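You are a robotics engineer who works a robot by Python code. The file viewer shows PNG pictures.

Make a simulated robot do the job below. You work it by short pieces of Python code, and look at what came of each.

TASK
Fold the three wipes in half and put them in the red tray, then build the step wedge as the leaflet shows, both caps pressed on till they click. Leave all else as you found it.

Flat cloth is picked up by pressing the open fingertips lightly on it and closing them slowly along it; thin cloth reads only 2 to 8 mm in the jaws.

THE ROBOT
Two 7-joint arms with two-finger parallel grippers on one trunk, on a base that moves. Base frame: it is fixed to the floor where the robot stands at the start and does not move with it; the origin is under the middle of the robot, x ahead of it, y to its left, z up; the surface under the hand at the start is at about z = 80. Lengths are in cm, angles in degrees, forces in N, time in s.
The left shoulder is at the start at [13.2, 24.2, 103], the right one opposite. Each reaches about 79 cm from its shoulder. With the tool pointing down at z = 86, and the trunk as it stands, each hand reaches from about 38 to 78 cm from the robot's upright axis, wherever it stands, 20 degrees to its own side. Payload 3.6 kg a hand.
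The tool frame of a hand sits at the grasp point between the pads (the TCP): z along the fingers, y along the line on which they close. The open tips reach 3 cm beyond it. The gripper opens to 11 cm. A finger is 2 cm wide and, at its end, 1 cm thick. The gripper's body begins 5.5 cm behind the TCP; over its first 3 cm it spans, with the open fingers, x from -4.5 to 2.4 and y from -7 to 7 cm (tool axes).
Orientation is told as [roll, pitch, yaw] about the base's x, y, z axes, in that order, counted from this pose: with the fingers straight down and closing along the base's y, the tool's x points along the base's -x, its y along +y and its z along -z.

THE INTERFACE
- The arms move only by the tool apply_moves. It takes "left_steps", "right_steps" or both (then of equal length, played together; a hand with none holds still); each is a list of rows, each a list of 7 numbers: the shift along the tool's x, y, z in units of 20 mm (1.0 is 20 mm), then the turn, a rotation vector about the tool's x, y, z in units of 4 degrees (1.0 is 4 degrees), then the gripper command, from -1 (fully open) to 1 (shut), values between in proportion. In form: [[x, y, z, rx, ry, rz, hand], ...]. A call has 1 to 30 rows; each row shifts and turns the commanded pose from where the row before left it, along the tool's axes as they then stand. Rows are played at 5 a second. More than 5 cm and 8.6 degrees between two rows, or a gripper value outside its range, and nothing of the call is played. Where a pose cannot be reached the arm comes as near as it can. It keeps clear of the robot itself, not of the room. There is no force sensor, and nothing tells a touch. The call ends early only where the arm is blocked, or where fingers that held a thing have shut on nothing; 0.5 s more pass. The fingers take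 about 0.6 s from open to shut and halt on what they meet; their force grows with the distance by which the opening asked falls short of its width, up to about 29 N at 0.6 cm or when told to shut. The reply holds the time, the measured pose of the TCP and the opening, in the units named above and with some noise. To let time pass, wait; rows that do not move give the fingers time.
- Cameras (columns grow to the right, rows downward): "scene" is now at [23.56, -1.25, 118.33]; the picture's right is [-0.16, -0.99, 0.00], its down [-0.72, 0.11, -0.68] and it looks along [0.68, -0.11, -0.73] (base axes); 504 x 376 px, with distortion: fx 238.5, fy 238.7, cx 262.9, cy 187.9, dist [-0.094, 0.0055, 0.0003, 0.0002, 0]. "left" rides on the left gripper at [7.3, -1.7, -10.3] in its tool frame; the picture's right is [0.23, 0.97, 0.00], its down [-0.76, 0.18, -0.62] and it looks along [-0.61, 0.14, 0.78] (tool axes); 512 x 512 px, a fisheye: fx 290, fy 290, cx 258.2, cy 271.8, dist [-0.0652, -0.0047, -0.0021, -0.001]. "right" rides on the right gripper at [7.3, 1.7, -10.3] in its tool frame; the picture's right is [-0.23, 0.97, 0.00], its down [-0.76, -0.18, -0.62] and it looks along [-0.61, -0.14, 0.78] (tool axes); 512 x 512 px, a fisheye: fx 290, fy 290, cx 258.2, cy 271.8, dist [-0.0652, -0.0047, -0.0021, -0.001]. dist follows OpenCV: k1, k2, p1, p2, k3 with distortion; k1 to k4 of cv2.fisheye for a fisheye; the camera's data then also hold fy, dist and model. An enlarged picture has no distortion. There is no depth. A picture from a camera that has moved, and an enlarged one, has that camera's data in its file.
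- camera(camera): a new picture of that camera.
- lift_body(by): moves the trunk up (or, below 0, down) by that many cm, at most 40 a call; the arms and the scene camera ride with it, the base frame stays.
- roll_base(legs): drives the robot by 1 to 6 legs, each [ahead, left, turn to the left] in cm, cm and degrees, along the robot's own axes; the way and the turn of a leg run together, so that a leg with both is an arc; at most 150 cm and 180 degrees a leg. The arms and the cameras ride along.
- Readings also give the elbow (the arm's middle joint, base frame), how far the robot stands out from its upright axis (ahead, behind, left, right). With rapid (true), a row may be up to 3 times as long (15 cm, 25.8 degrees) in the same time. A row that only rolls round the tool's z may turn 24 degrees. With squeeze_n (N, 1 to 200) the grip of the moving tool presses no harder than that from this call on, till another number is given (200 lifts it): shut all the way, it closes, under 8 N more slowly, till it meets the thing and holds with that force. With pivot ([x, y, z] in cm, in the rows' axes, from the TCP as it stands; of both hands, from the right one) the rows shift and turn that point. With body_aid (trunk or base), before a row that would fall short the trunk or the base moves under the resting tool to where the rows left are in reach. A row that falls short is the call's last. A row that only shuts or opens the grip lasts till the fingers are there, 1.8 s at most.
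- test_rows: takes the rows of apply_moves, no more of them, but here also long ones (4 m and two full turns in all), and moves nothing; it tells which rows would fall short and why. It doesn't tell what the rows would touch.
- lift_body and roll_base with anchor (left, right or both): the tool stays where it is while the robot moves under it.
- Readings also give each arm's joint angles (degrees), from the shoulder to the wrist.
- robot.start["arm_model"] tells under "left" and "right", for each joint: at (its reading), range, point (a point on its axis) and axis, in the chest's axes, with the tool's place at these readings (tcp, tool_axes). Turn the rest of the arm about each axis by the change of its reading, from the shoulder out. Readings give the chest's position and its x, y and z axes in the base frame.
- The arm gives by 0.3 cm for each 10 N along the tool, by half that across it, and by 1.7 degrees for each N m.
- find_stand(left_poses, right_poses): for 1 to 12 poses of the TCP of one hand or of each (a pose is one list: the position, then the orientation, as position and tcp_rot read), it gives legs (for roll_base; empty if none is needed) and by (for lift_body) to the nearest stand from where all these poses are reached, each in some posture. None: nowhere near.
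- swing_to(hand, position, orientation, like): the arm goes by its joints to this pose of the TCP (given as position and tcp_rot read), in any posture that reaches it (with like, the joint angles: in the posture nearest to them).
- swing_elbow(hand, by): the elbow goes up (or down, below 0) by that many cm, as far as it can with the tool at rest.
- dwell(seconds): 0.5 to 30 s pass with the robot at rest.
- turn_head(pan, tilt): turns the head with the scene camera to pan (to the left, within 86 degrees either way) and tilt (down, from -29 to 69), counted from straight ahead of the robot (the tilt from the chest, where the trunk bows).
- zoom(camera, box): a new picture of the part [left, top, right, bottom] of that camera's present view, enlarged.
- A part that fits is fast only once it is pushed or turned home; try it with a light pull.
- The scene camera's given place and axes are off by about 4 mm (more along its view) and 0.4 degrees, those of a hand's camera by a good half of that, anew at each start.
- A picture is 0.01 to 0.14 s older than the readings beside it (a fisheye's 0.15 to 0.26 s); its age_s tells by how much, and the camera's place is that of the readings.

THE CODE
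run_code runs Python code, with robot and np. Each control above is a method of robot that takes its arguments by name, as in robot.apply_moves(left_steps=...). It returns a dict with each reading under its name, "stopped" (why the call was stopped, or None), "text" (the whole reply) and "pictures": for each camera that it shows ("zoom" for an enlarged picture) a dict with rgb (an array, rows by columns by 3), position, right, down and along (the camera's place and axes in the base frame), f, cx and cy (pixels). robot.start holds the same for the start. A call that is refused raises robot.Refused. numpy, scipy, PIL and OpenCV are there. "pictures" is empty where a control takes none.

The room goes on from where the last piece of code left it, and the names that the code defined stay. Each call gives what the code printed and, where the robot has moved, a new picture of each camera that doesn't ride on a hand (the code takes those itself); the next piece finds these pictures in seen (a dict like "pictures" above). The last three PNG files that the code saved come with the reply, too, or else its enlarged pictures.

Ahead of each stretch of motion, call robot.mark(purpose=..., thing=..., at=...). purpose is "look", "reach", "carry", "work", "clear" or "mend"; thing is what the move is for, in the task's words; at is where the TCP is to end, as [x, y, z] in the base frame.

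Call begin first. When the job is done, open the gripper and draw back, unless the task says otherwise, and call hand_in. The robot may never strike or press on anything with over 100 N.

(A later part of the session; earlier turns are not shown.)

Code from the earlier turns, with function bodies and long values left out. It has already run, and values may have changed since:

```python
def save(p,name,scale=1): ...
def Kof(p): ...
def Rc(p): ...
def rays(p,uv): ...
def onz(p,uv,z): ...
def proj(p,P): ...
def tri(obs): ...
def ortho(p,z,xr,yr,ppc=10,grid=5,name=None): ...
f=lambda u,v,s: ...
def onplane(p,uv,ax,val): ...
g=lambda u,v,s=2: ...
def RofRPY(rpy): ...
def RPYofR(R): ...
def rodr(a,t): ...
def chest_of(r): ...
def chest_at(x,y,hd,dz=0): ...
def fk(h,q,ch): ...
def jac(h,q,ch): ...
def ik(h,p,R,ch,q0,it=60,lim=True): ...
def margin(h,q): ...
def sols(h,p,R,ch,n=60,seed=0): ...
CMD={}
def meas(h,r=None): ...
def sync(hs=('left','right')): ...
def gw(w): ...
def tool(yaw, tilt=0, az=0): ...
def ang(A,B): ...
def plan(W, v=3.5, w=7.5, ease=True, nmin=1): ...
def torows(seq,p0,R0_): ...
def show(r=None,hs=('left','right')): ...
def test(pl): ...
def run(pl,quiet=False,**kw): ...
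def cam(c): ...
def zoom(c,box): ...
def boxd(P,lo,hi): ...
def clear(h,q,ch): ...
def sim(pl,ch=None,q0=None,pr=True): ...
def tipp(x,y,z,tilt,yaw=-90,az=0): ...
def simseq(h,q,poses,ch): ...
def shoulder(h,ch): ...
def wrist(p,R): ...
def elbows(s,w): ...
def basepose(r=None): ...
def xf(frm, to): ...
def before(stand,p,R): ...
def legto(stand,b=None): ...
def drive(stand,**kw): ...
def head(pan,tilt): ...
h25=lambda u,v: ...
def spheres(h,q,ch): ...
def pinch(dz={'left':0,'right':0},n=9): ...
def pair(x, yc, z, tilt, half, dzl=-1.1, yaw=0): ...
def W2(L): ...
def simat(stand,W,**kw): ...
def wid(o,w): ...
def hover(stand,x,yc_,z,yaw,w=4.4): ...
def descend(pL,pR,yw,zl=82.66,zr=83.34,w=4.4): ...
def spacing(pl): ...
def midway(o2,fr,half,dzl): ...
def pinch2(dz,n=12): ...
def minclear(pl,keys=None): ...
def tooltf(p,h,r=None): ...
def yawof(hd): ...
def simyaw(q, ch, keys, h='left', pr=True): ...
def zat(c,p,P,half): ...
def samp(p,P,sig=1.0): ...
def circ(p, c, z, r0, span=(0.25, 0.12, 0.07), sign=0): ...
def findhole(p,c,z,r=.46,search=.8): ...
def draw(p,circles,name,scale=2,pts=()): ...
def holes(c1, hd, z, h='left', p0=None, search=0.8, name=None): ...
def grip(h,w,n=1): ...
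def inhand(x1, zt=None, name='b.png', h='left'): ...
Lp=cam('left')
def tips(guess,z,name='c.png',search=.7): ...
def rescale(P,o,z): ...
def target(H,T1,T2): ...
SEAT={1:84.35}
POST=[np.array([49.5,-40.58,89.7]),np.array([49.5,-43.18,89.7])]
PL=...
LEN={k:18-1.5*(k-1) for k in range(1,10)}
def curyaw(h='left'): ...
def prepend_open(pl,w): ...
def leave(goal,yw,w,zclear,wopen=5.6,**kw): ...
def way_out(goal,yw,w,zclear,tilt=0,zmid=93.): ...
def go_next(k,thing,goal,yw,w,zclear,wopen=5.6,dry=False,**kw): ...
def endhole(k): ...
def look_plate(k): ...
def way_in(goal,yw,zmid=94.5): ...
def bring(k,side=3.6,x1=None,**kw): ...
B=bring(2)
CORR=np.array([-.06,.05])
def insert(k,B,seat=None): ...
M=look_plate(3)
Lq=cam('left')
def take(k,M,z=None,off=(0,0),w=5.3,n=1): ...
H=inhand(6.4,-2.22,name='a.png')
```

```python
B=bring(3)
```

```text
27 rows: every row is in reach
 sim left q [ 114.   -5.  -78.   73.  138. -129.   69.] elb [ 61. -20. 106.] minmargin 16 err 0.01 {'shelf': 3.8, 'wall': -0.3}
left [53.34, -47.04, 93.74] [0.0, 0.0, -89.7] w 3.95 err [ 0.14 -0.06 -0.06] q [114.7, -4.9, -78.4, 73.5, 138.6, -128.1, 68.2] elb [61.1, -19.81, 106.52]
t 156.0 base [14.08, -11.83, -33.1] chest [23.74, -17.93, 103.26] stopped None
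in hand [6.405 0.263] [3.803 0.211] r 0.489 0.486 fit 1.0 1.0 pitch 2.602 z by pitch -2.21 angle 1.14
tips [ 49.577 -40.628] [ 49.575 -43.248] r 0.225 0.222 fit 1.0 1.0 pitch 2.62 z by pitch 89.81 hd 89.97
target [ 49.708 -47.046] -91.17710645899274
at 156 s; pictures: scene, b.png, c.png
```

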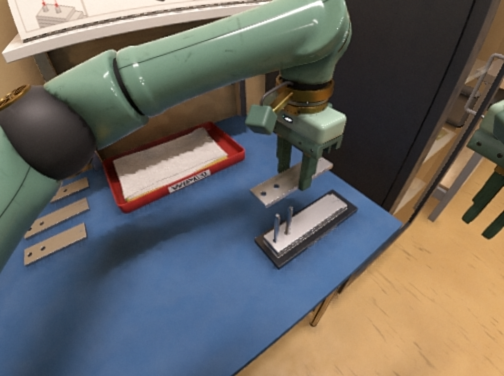

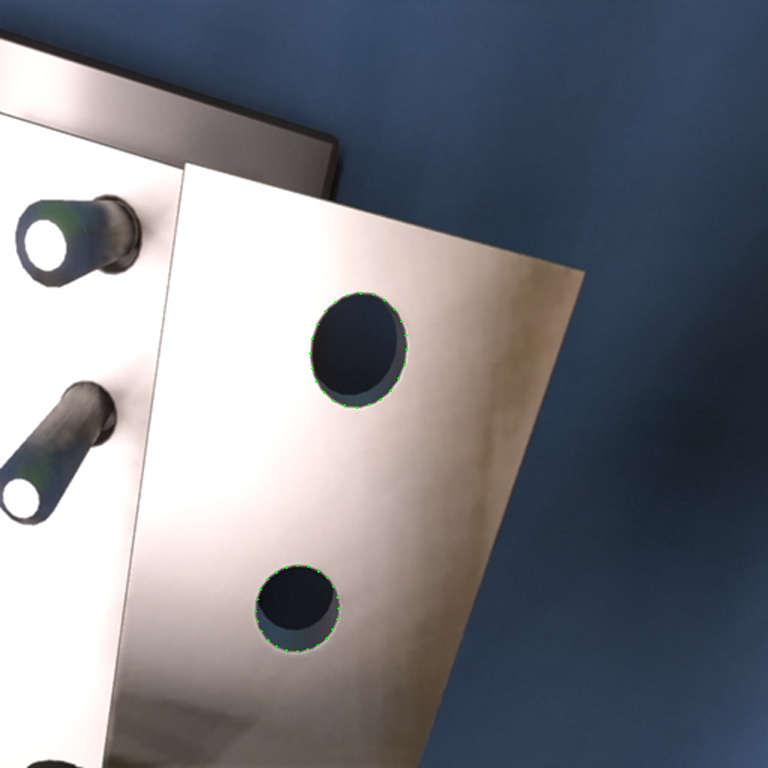

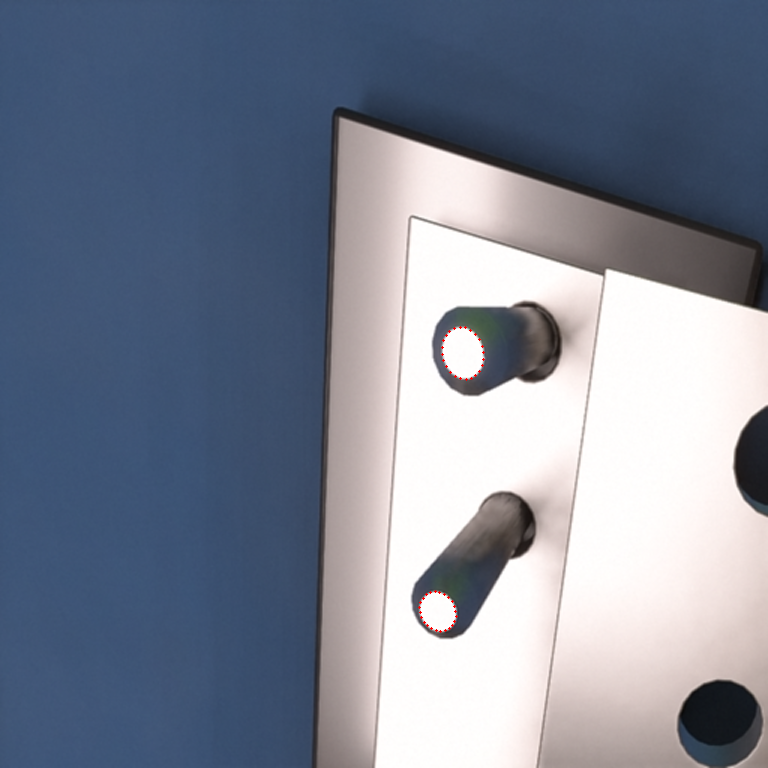

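```python
insert(3,B)
```

```text
left [49.73, -47.07, 91.82] [0.0, 0.2, -91.0] w 3.95 err [ 0.08 -0.07 -0.08] q [113.3, -7.0, -80.1, 77.5, 136.5, -124.9, 70.7] elb [60.39, -20.7, 105.72]
t 157.6 base [14.08, -11.83, -33.1] chest [23.72, -17.91, 103.26] stopped None
in hand [6.392 0.208] [3.788 0.16 ] r 0.488 0.486 fit 1.0 1.0 pitch 2.604 z by pitch -2.2 angle 1.05
left [49.7, -47.06, 85.93] [-0.2, 0.1, -91.0] w 3.95 err [ 0.05 -0.06  0.13] q [104.8, -6.4, -81.4, 79.6, 126.7, -121.6, 69.1] elb [60.7, -20.5, 101.11]
t 159.5 base [14.08, -11.84, -33.1] chest [23.69, -17.89, 103.31] stopped None
in hand [6.395 0.214] [3.797 0.176] r 0.493 0.485 fit 0.64 0.71 pitch 2.599 z by pitch -2.23 angle 0.85
seat {1: 84.35, 2: np.float64(85.14), 3: np.float64(85.93)}
at 160 s; pictures: scene, a.png, b.png, c.png
```

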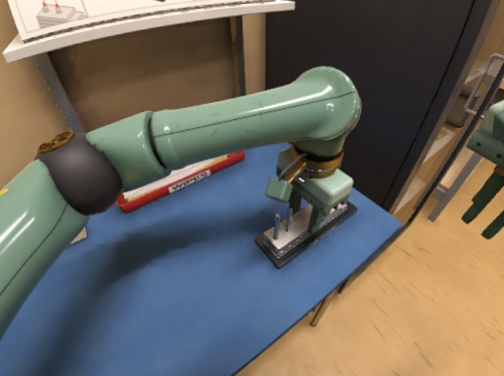

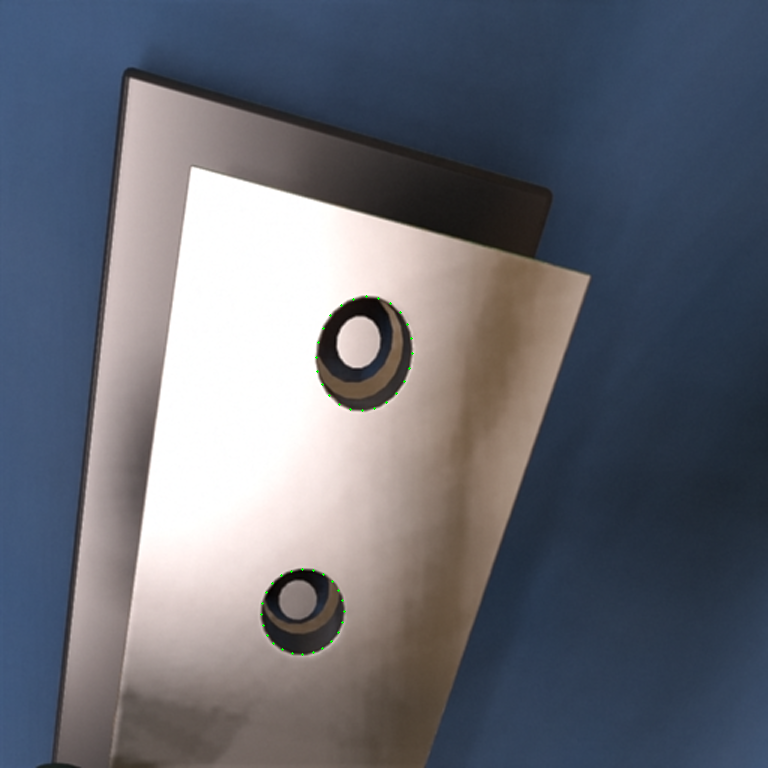

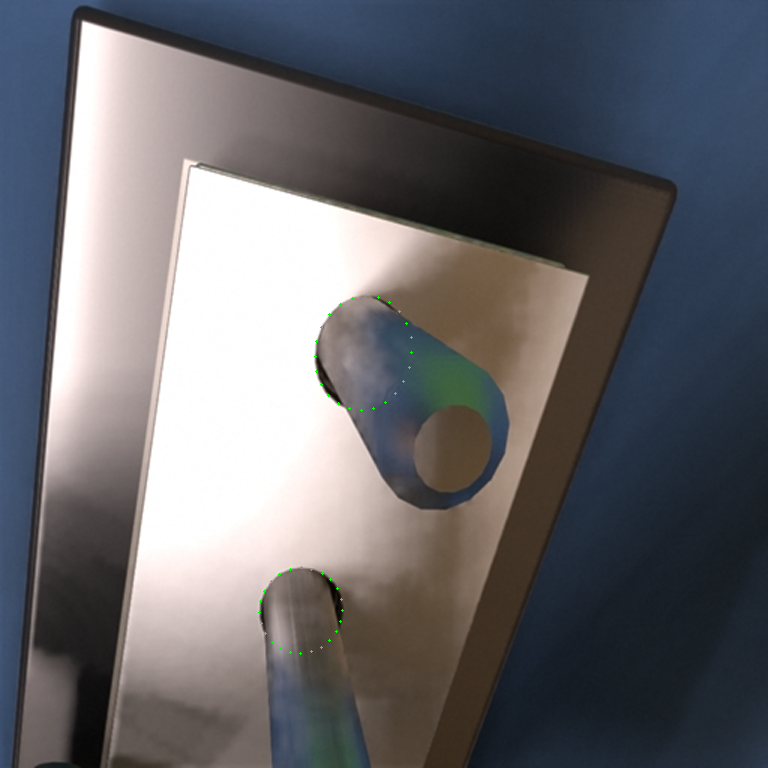

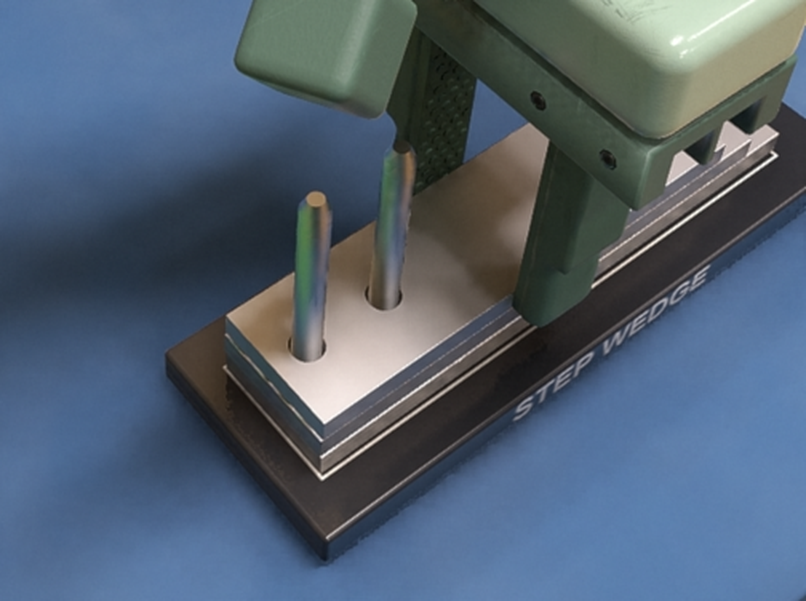

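```python
KEYS=('shelf','leg','leaflet','cab','screen','cart')
def way_out(goal,yw,w,zclear,tilt=0,zmid=93.5,c=None,d=None,az=0):
    p=CMD['left'][0]; y0=curyaw(); goal=np.array(goal,float)
    a=np.array([p[0],p[1],zclear]); b=np.array([p[0]+5,p[1]+6,zclear+1.2])
    c=np.array(c if c is not None else [min(66,goal[0]-6),min(-16,goal[1]-12),zmid],float)
    d=np.array(d,float) if d is not None else goal+np.r_[(c-goal)[:2]*min(1,7/np.linalg.norm((c-goal)[:2])),3.2]
    L=np.cumsum([np.linalg.norm(b-a),np.linalg.norm(c-b),np.linalg.norm(d-c),np.linalg.norm(goal-d)]); fr=(L-L[0]*.5)/(L[-1]-L[0]*.5)
    return [(a,None,None)]+[(q,tool(y0+(yw-y0)*s,tilt*s,az),w) for q,s in zip([b,c,d,goal],fr)]
def go_next(k,thing,goal,yw,w,zclear=93.5,wopen=5.6,dry=False,**kw):
    pl=leave(goal,yw,w,zclear,wopen,**kw); r=test(pl); sim(pl); mc=minclear(pl,KEYS)
    if dry or 'every row' not in r['text'] or mc<2: print('NOT RUN',mc); return False
    robot.mark(purpose='clear',thing=k,at=[float(CMD['left'][0][0]),float(CMD['left'][0][1]),float(zclear)])
    grip('left',wopen)
    robot.mark(purpose='reach',thing=thing,at=[float(v) for v in goal])
    run(pl); return True
if go_next('plate 3','plate 4',[82.7,-7.3,85.3],yawof(PL[4][2]),6,c=[64,-17,93],d=[76.5,-7.5,87.8]):
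    M=look_plate(4); save(zoom('scene',[245,180,365,275]),'c.png',1.5)
```

```text
19 rows: every row is in reach
 sim left q [  89.   64.  -60.   94.  128. -128.   15.] elb [66. 16. 99.] minmargin 14 err 0.0 {'shelf': 3.3, 'posts': 5.0}
left [49.73, -46.99, 85.81] [0.2, -0.2, -91.0] w 5.63 err [0.08 0.01 0.01] q [104.7, -6.1, -81.5, 80.4, 126.1, -121.3, 69.3] elb [60.81, -20.41, 101.1]
t 160.9 base [14.08, -11.83, -33.1] chest [23.71, -17.92, 103.3] stopped None
left [82.75, -7.25, 85.25] [0.1, 0.0, -90.6] w 6.05 err [ 0.05  0.05 -0.05] q [89.8, 64.6, -61.8, 94.3, 127.8, -126.9, 14.3] elb [66.01, 15.82, 98.9]
t 165.8 base [14.08, -11.83, -33.1] chest [23.73, -17.92, 103.2] stopped None
holes [82.673 -2.367] [82.695 -4.96 ] r 0.473 0.474 fit 1.0 1.0 pitch 2.593 z by pitch 80.71 hd 90.49
centre [82.721 -8.017] hd 90.49193155899701
at 166 s; pictures: scene, a.png, b.png, c.png
```

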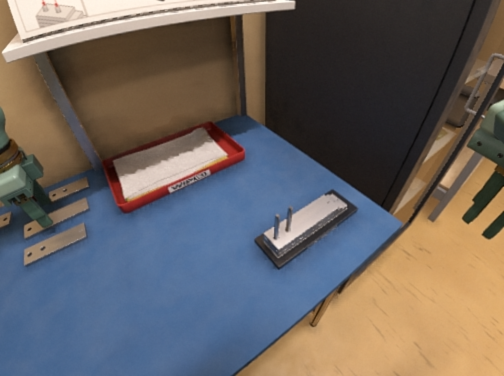

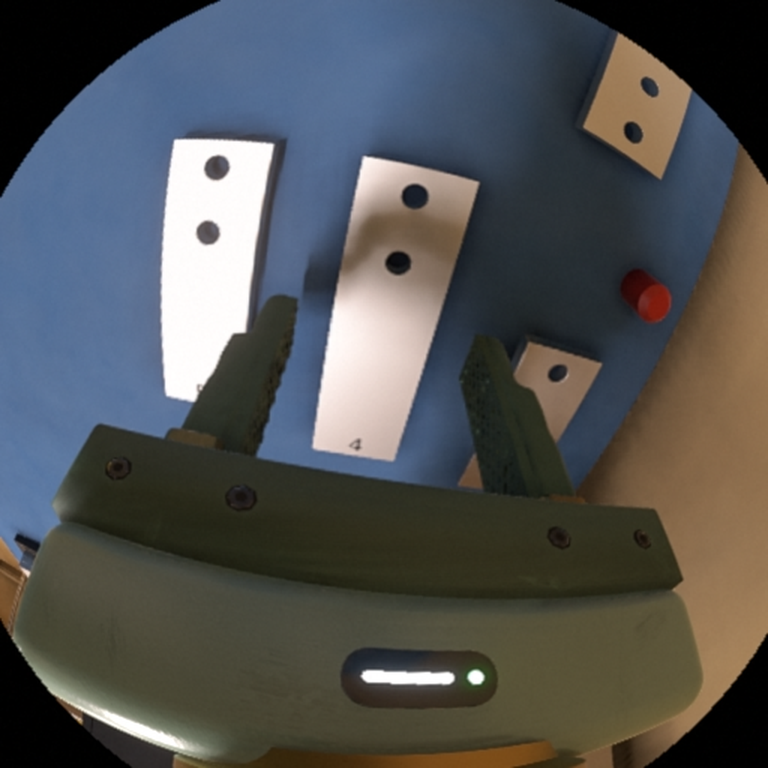

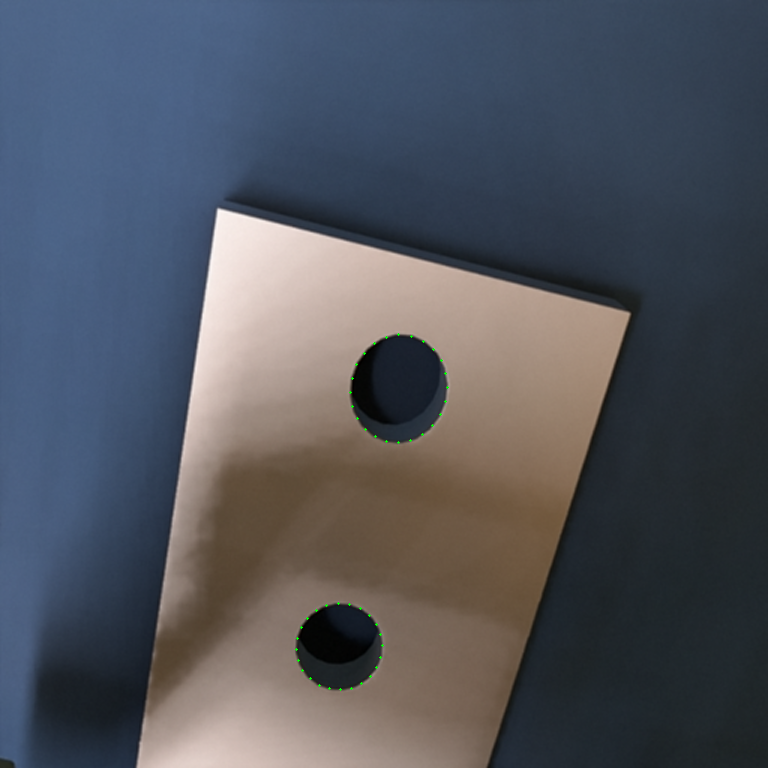

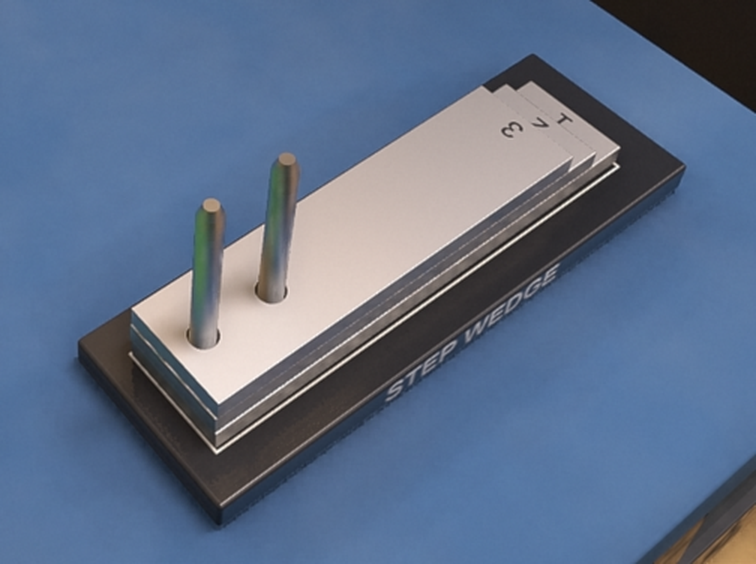

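```python
Lq=cam('left'); capB_view=zat('left',Lq,[93,-3,81],40); L4v=Lq
def way_in(goal,yw,zmid=94.5,b=None,c=None):
    p=CMD['left'][0]; y0=curyaw(); goal=np.array(goal,float)
    a=np.array([p[0]-.15,p[1],86.0]); c=np.array(c if c is not None else [min(65,p[0]-6),min(-17,p[1]-12),zmid],float)
    b=np.array(b,float) if b is not None else np.r_[p[:2]+(c-p)[:2]*min(1,7/np.linalg.norm((c-p)[:2])),89.5]; d=np.array([goal[0]+2.2,goal[1]+6,goal[2]+.7])
    L=np.cumsum([np.linalg.norm(b-a),np.linalg.norm(c-b),np.linalg.norm(d-c),np.linalg.norm(goal-d)]); fr=np.minimum(1,L/(L[-1]-2))
    return [(a,None,None)]+[(q,tool(y0+(yw-y0)*s),None) for q,s in zip([b,c,d,goal],fr)]
def bring(k,side=3.6,x1=None,**kw):
    x1=x1 or LEN[k]/2-1.1; goal=[POST[0][0]+.1+side,POST[0][1]-x1,93.8]
    pl=plan({'left':way_in(goal,-89.7,**kw)},v=3.5,w=7.4); r=test(pl); sim(pl); assert 'every row' in r['text'] and minclear(pl,KEYS)>2
    robot.mark(purpose='carry',thing='plate %d'%k,at=[float(POST[0][0]+.1),float(goal[1]),84.35+.8*(k-1)])
    run(pl)
    H=inhand(x1,-2.22); T=tips(POST,89.7)
    xy,yaw=target(H,T[0],T[1]); print('target',xy,yaw)
    return H,T,xy,yaw
take(4,M)
B=bring(4,side=3.8,b=[76,-8,88.2],c=[64,-18,93.5])
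```

```text
left [82.77, -7.98, 83.03] [-0.1, 0.1, -89.2] w 5.28 err [ 0.05  0.04 -0.01] q [87.0, 63.3, -61.7, 93.8, 123.8, -123.3, 13.9] elb [66.12, 15.3, 97.91]
t 167.0 base [14.08, -11.83, -33.1] chest [23.73, -17.92, 103.2] stopped None
left [82.78, -7.97, 83.04] [-0.1, 0.1, -89.2] w 3.92 err [ 0.06  0.05 -0.  ] q [87.0, 63.3, -61.7, 93.6, 123.8, -123.4, 13.8] elb [66.12, 15.3, 97.91]
t 167.6 base [14.08, -11.83, -33.1] chest [23.7, -17.91, 103.21] stopped None
18 rows: every row is in reach
 sim left q [ 114.   -3.  -78.   76.  139. -129.   69.] elb [ 62. -19. 106.] minmargin 13 err 0.0 {'shelf': 3.0}
left [53.48, -46.33, 93.71] [0.2, 0.0, -89.6] w 3.92 err [ 0.08 -0.1  -0.09] q [115.1, -3.4, -78.9, 75.6, 139.1, -127.7, 68.8] elb [61.59, -19.29, 106.71]
t 171.8 base [14.08, -11.83, -33.1] chest [23.74, -17.93, 103.18] stopped None
in hand [5.602 0.074] [3.019 0.087] r 0.475 0.473 fit 1.0 1.0 pitch 2.583 z by pitch -2.3 angle -0.28
tips [ 49.606 -40.627] [ 49.604 -43.241] r 0.224 0.222 fit 1.0 1.0 pitch 2.614 z by pitch 89.78 hd 89.95
target [ 49.703 -46.245] -89.7729078588302
at 172 s; pictures: scene, b.png, c.png
```

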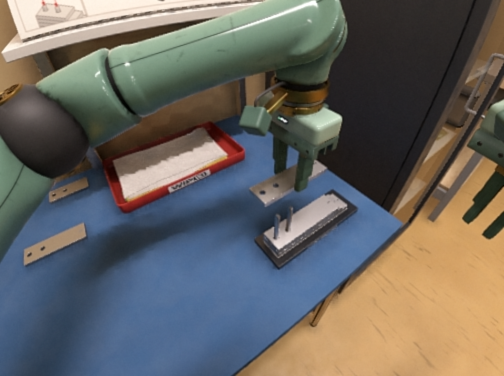

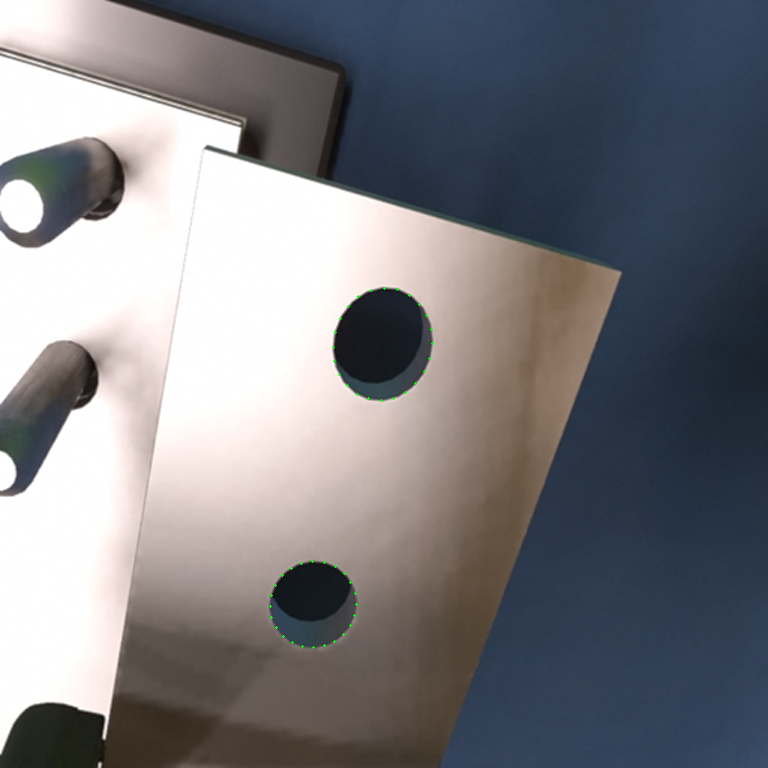

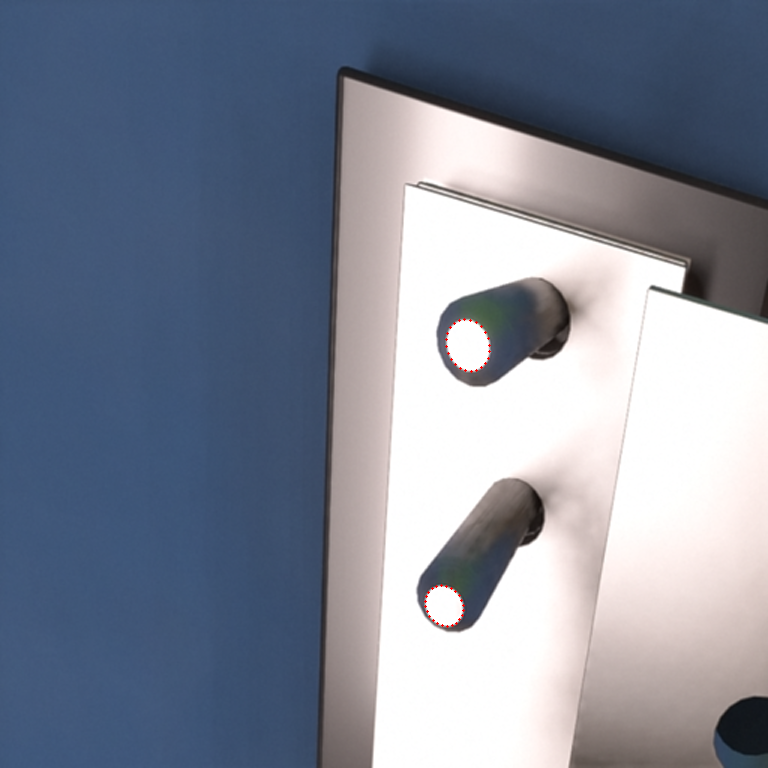

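```python
CORR=np.array([-.09,.11])
insert(4,B,seat=86.8)
```

```text
left [49.72, -46.18, 91.84] [0.1, 0.0, -89.6] w 3.92 err [ 0.11 -0.05 -0.06] q [113.2, -5.3, -79.7, 80.8, 136.8, -125.3, 74.0] elb [61.11, -20.1, 105.5]
t 174.1 base [14.08, -11.83, -33.1] chest [23.74, -17.95, 103.16] stopped None
in hand [5.631 0.073] [3.055 0.085] r 0.473 0.47 fit 1.0 0.97 pitch 2.576 z by pitch -2.34 angle -0.26
left [49.62, -46.15, 86.83] [-0.1, 0.0, -89.7] w 3.92 err [ 0.01 -0.02  0.18] q [106.6, -4.7, -81.7, 82.7, 128.7, -121.4, 71.9] elb [61.39, -19.88, 102.0]
t 175.8 base [14.08, -11.83, -33.1] chest [23.69, -17.92, 103.19] stopped None
in hand [5.6   0.066] [3.024 0.076] r 0.473 0.468 fit 0.75 0.69 pitch 2.576 z by pitch -2.34 angle -0.23
seat {1: 84.35, 2: np.float64(85.14), 3: np.float64(85.93), 4: np.float64(86.83)}
at 176 s; pictures: scene, a.png, b.png, c.png
```

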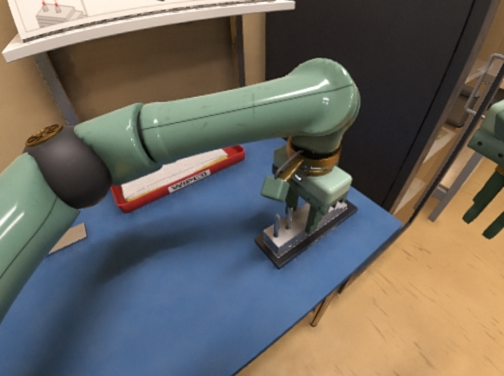

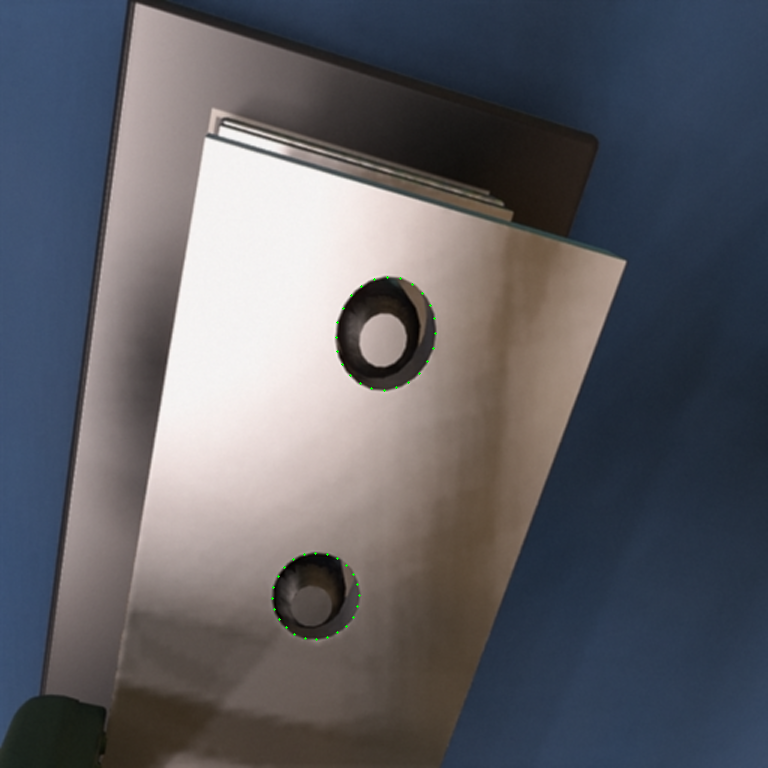

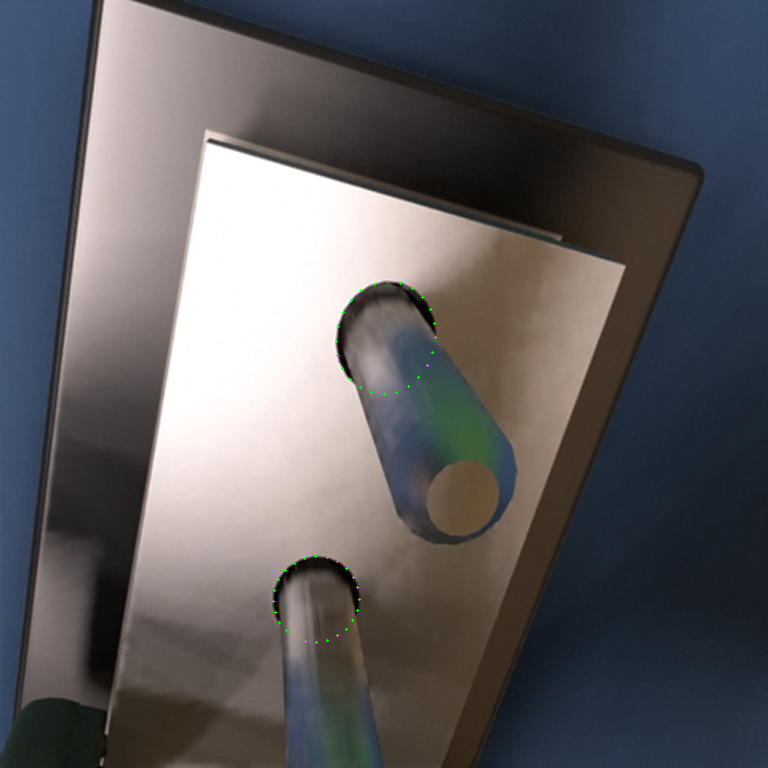

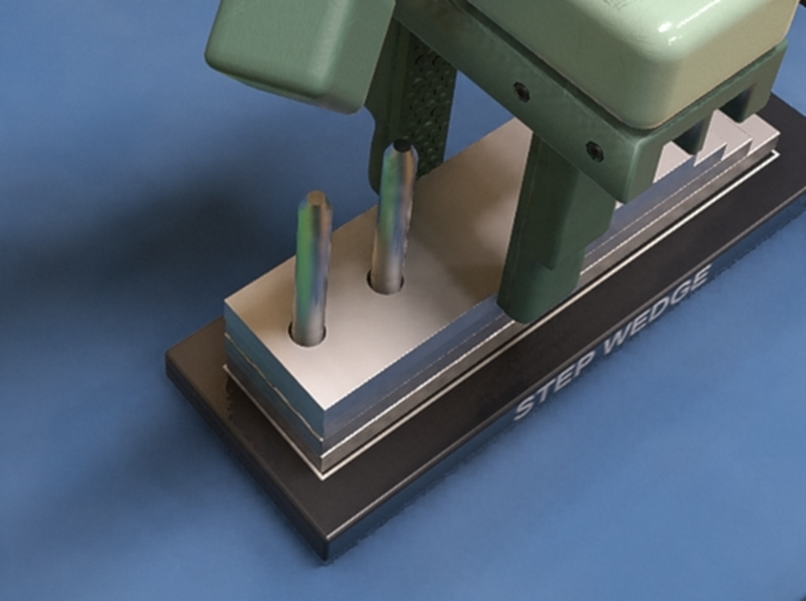

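```python
PL[5]=(75.4,-7.2,89); PL[7]=(90.5,-11.5,89.5)
if go_next('plate 4','plate 5',[75.4,-7.2,85.3],yawof(PL[5][2]),6,c=[63,-21,93],d=[71,-9.5,88.2]):
    M=look_plate(5); save(zoom('scene',[245,180,365,275]),'c.png',1.5)
```

```text
17 rows: every row is in reach
 sim left q [  88.   71.  -62.  113.  131. -124.   25.] elb [64. 19. 99.] minmargin 16 err 0.0 {'shelf': 3.6, 'posts': 5.3}
left [49.7, -46.19, 86.56] [-0.2, 0.0, -89.7] w 5.63 err [ 0.09 -0.06 -0.09] q [106.3, -4.7, -81.8, 82.6, 128.4, -121.2, 71.8] elb [61.4, -19.9, 101.7]
t 176.4 base [14.08, -11.84, -33.1] chest [23.73, -17.94, 103.16] stopped None
left [75.37, -7.13, 85.26] [0.0, 0.0, -90.9] w 5.92 err [-0.03  0.07 -0.04] q [88.0, 71.8, -62.5, 113.4, 130.4, -123.9, 24.9] elb [63.99, 19.2, 99.59]
t 180.3 base [14.08, -11.83, -33.1] chest [23.72, -17.92, 103.2] stopped None
holes [75.622 -2.186] [75.544 -4.765] r 0.491 0.487 fit 0.86 0.92 pitch 2.581 z by pitch 80.64 hd 88.28
centre [75.474 -7.083] hd 88.27519967075773
at 180 s; pictures: scene, a.png, b.png, c.png
```

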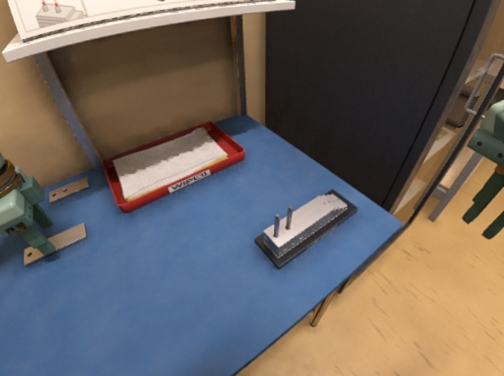

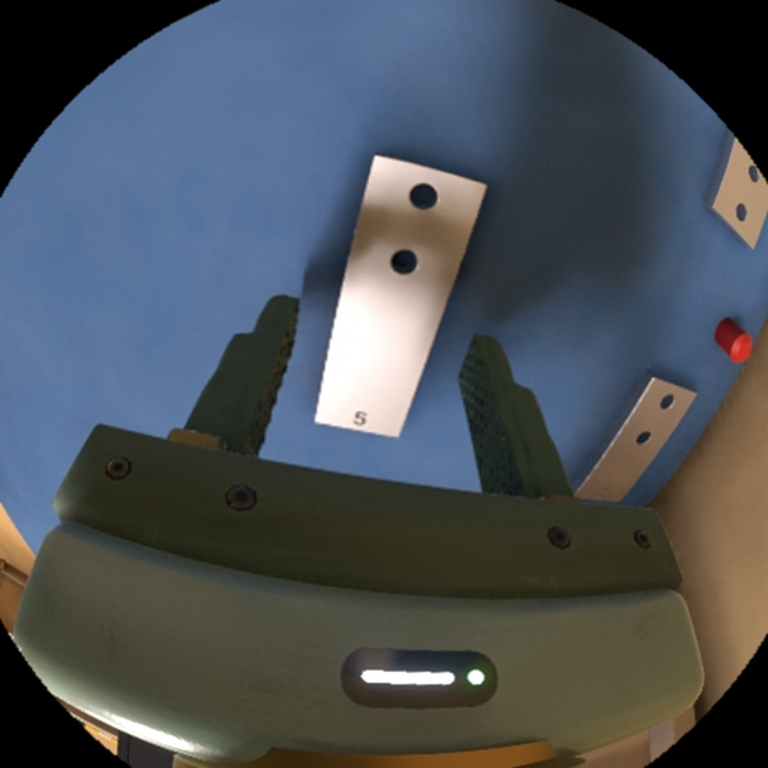

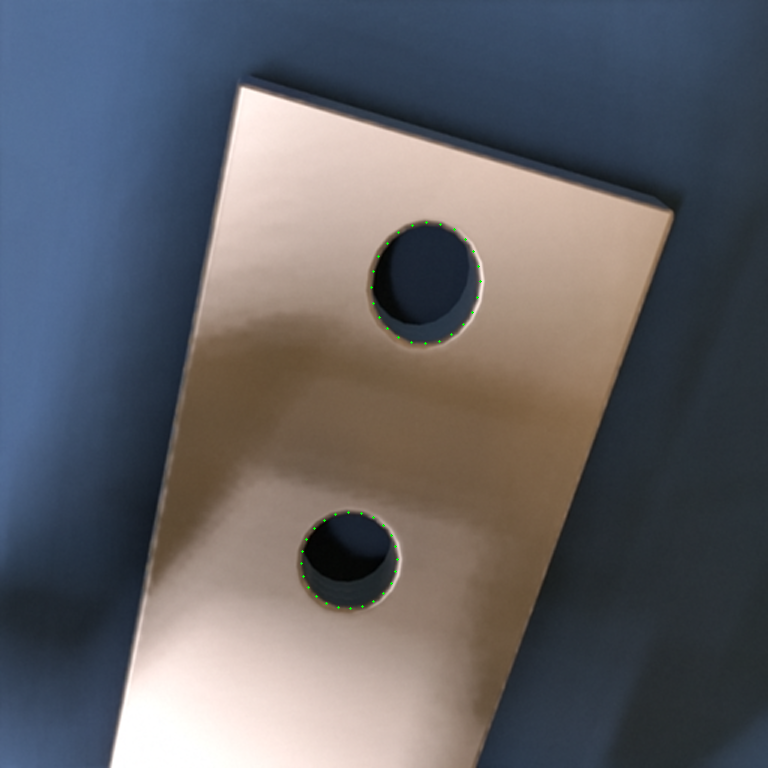

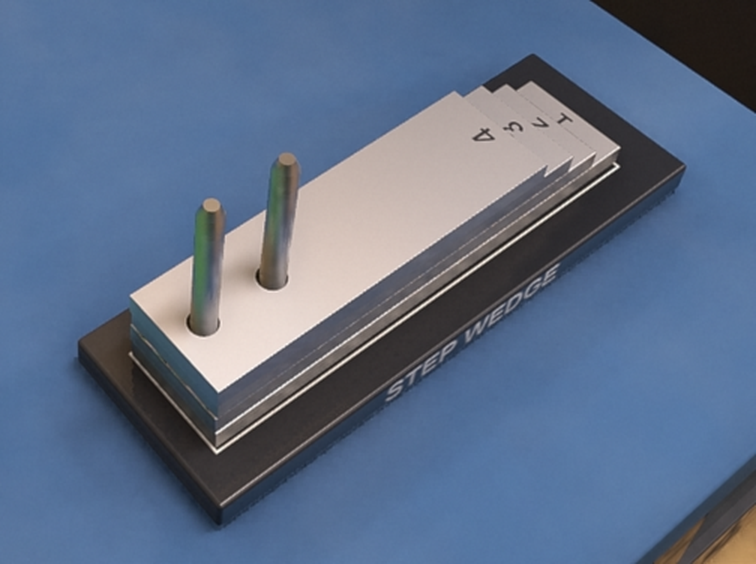

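```python
take(5,M)
B=bring(5,side=4.2,b=[70.5,-10,89],c=[63,-21,93.7])
```

```text
left [75.49, -7.01, 82.91] [0.0, 0.0, -91.6] w 5.32 err [ 0.02  0.07 -0.06] q [83.9, 71.9, -62.1, 113.2, 125.5, -119.5, 21.0] elb [63.79, 19.29, 98.78]
t 181.2 base [14.08, -11.83, -33.1] chest [23.74, -17.92, 103.2] stopped None
left [75.48, -6.97, 82.93] [-0.1, 0.0, -91.6] w 3.92 err [ 0.01  0.11 -0.04] q [84.0, 72.0, -62.2, 113.2, 125.6, -119.6, 21.0] elb [63.8, 19.39, 98.81]
t 182.3 base [14.08, -11.83, -33.1] chest [23.73, -17.92, 103.2] stopped None
16 rows: every row is in reach
 sim left q [ 114.   -2.  -78.   78.  139. -130.   70.] elb [ 62. -19. 106.] minmargin 14 err 0.0 {'shelf': 3.5}
left [53.85, -45.55, 93.72] [0.2, 0.1, -89.3] w 3.92 err [ 0.05 -0.07 -0.08] q [114.3, -1.8, -78.2, 77.8, 139.3, -128.8, 70.3] elb [62.21, -18.59, 106.4]
t 185.9 base [14.08, -11.83, -33.1] chest [23.7, -17.94, 103.25] stopped None
in hand [4.779 0.086] [2.175 0.091] r 0.515 0.509 fit 1.0 1.0 pitch 2.604 z by pitch -2.2 angle -0.12
tips [ 49.519 -41.072] [ 49.512 -43.676] r 0.222 0.221 fit 1.0 0.93 pitch 2.604 z by pitch 89.72 hd 89.85
target [ 49.602 -45.851] -90.03231997871985
at 186 s; pictures: scene, b.png, c.png
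```

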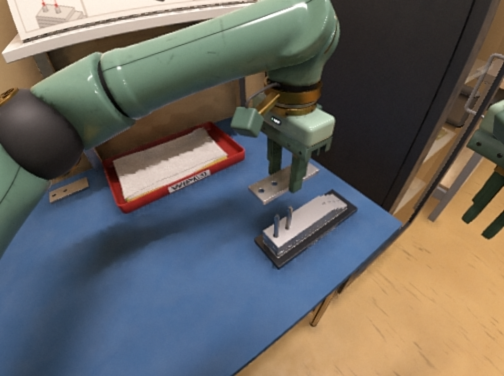

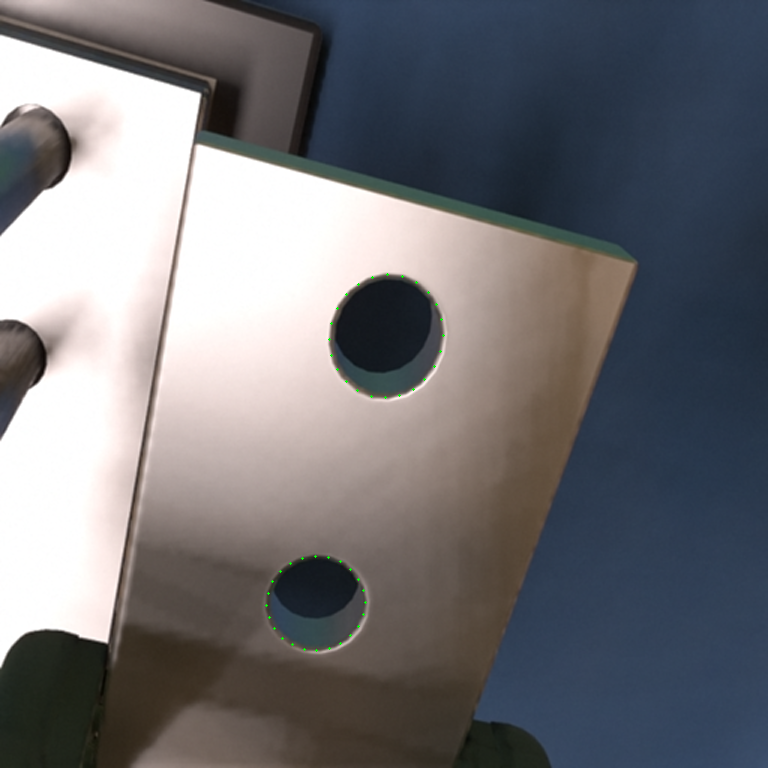

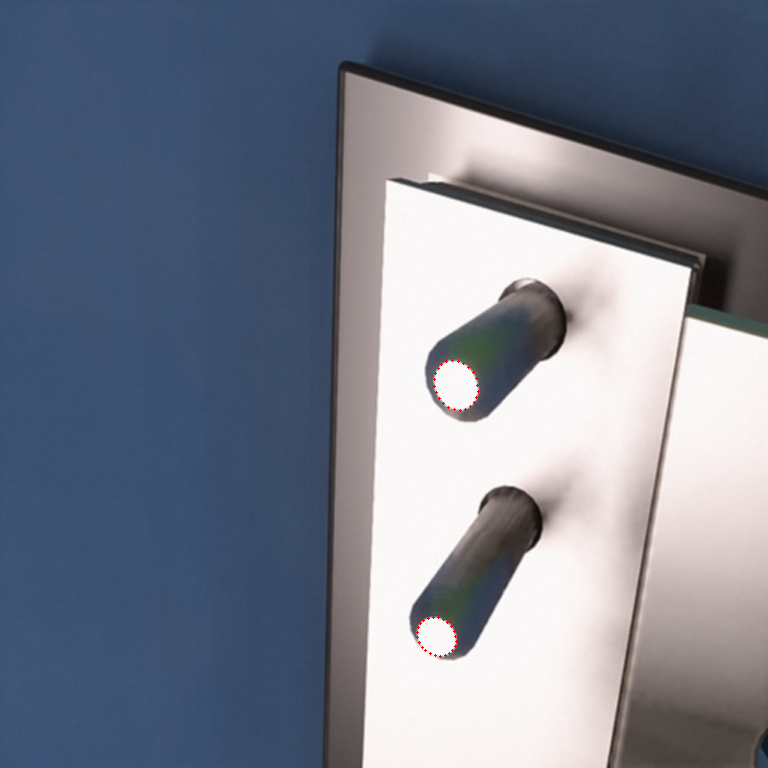

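```python
zz=zoom('scene',[245,180,365,275]); save(zz,'a.png',1.5); print(zz['position'])
T_=tips([[49.52,-41.07],[49.51,-43.68]],89.7,search=.3)
Lq=cam('left'); save(Lq,'b.png',2); print(Lq['position'],tooltf(Lq,'left')['position'])
```

```text
[ 33.81 -25.34 118.22]
tips [ 49.516 -41.072] [ 49.51  -43.675] r 0.223 0.223 fit 1.0 0.93 pitch 2.603 z by pitch 89.72 hd 89.87
[ 52.11 -38.32 104.03] [  7.269  -1.616 -10.303]
at 186 s; pictures: a.png, c.png, b.png
```

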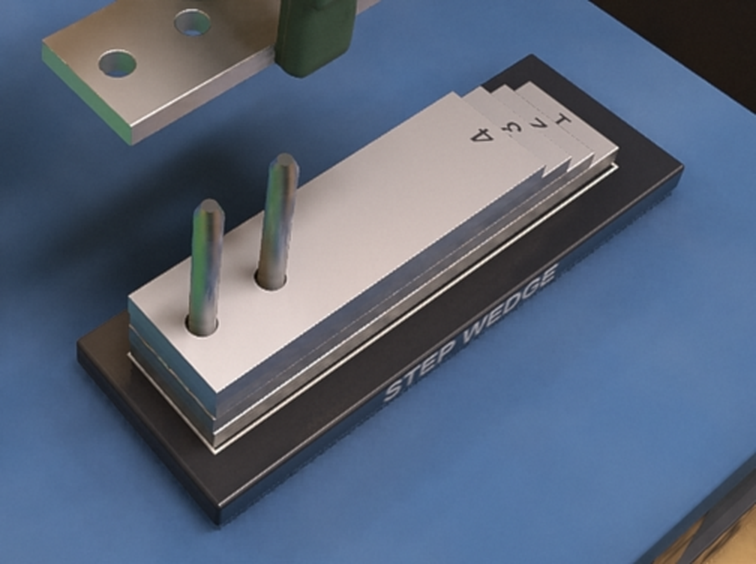

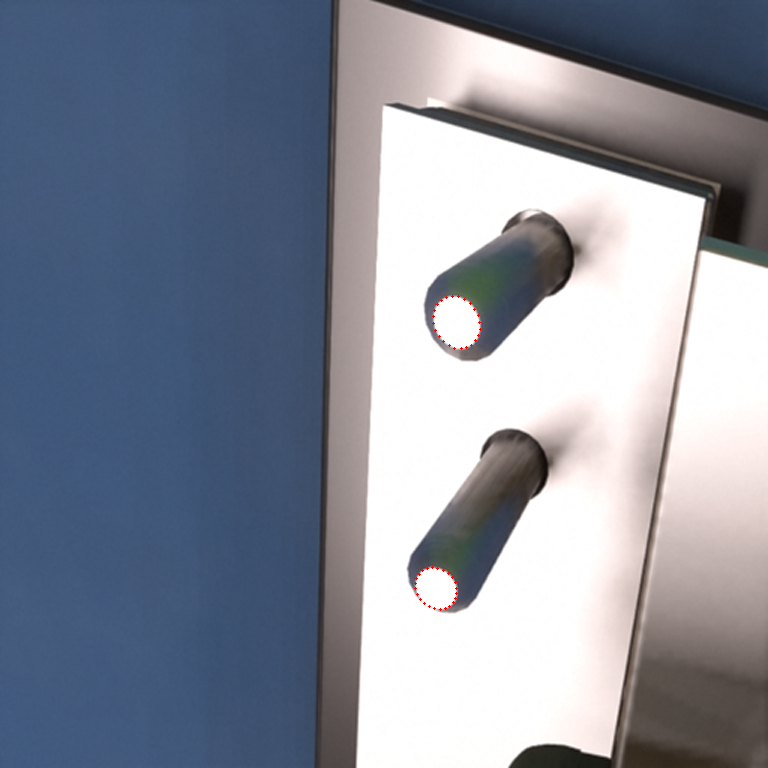

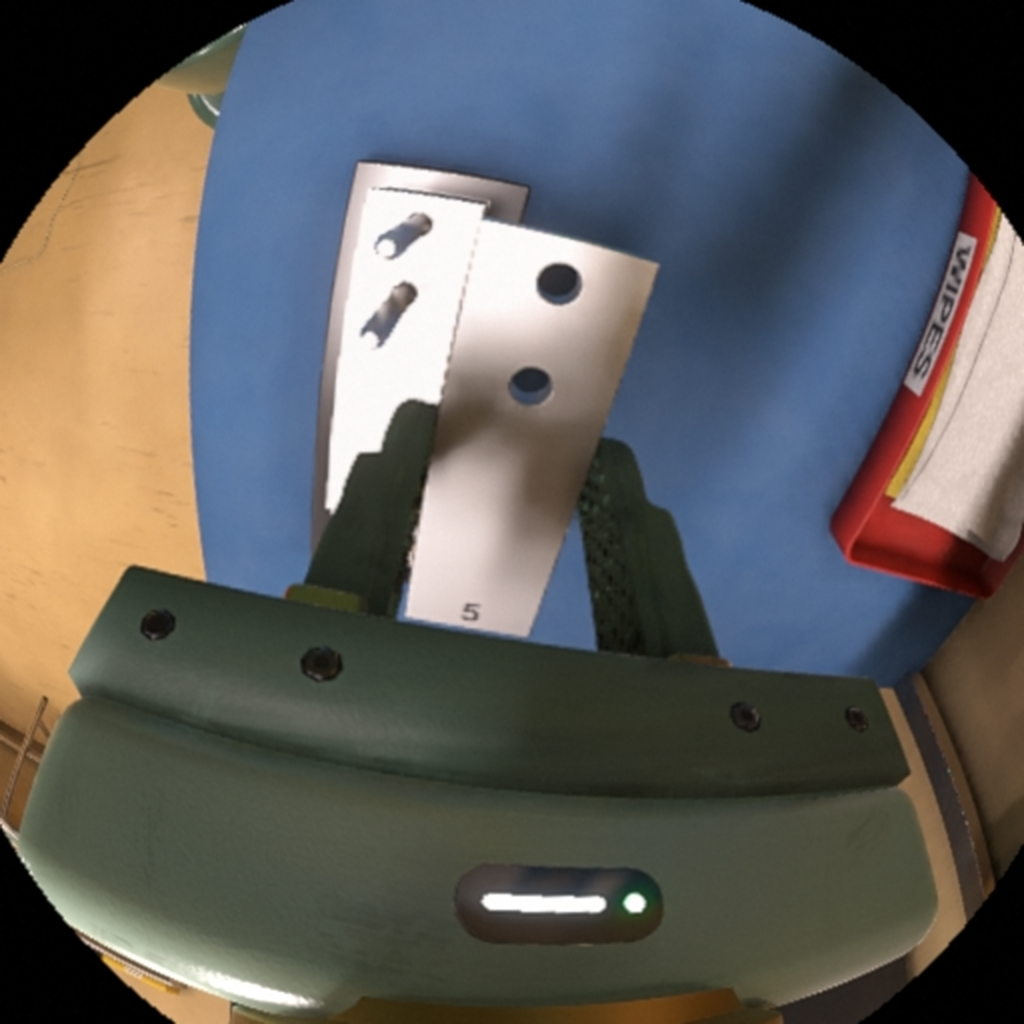

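```python
print('base corner before',onz(Lp,[g(380,90)],81.15),'now',onz(Lq,[g(359,162)],81.15))
H,T,xy,yaw=B; xy=xy+CORR*.5
run(plan({'left':[([xy[0]+.4,xy[1],93.6],tool(yaw),None),([*xy,93.1],None,None)]},v=1.1))
H2=inhand(H[0][0],-2.22,name='a.png')
T2=tips([T[0],T[1]],89.7,search=.6)
Lr=cam('left'); save(Lr,'b.png',2)
```

```text
base corner before [[ 46.11  -38.668  81.15 ]] now [[ 46.087 -39.107  81.15 ]]
left [49.65, -45.82, 93.07] [0.2, 0.0, -89.8] w 3.92 err [ 0.09 -0.02 -0.03] q [114.8, -4.9, -79.6, 81.2, 138.8, -125.6, 74.3] elb [61.1, -19.82, 106.61]
t 187.5 base [14.08, -11.83, -33.1] chest [23.7, -17.94, 103.25] stopped None
in hand [4.773 0.119] [2.175 0.123] r 0.515 0.512 fit 1.0 1.0 pitch 2.598 z by pitch -2.23 angle -0.1
tips [ 49.276 -40.546] [ 50.038 -44.254] r 0.275 0.238 fit 0.46 0.57 pitch 3.785 z by pitch 93.98 hd 101.62
at 188 s; pictures: scene, a.png, c.png, b.png
```

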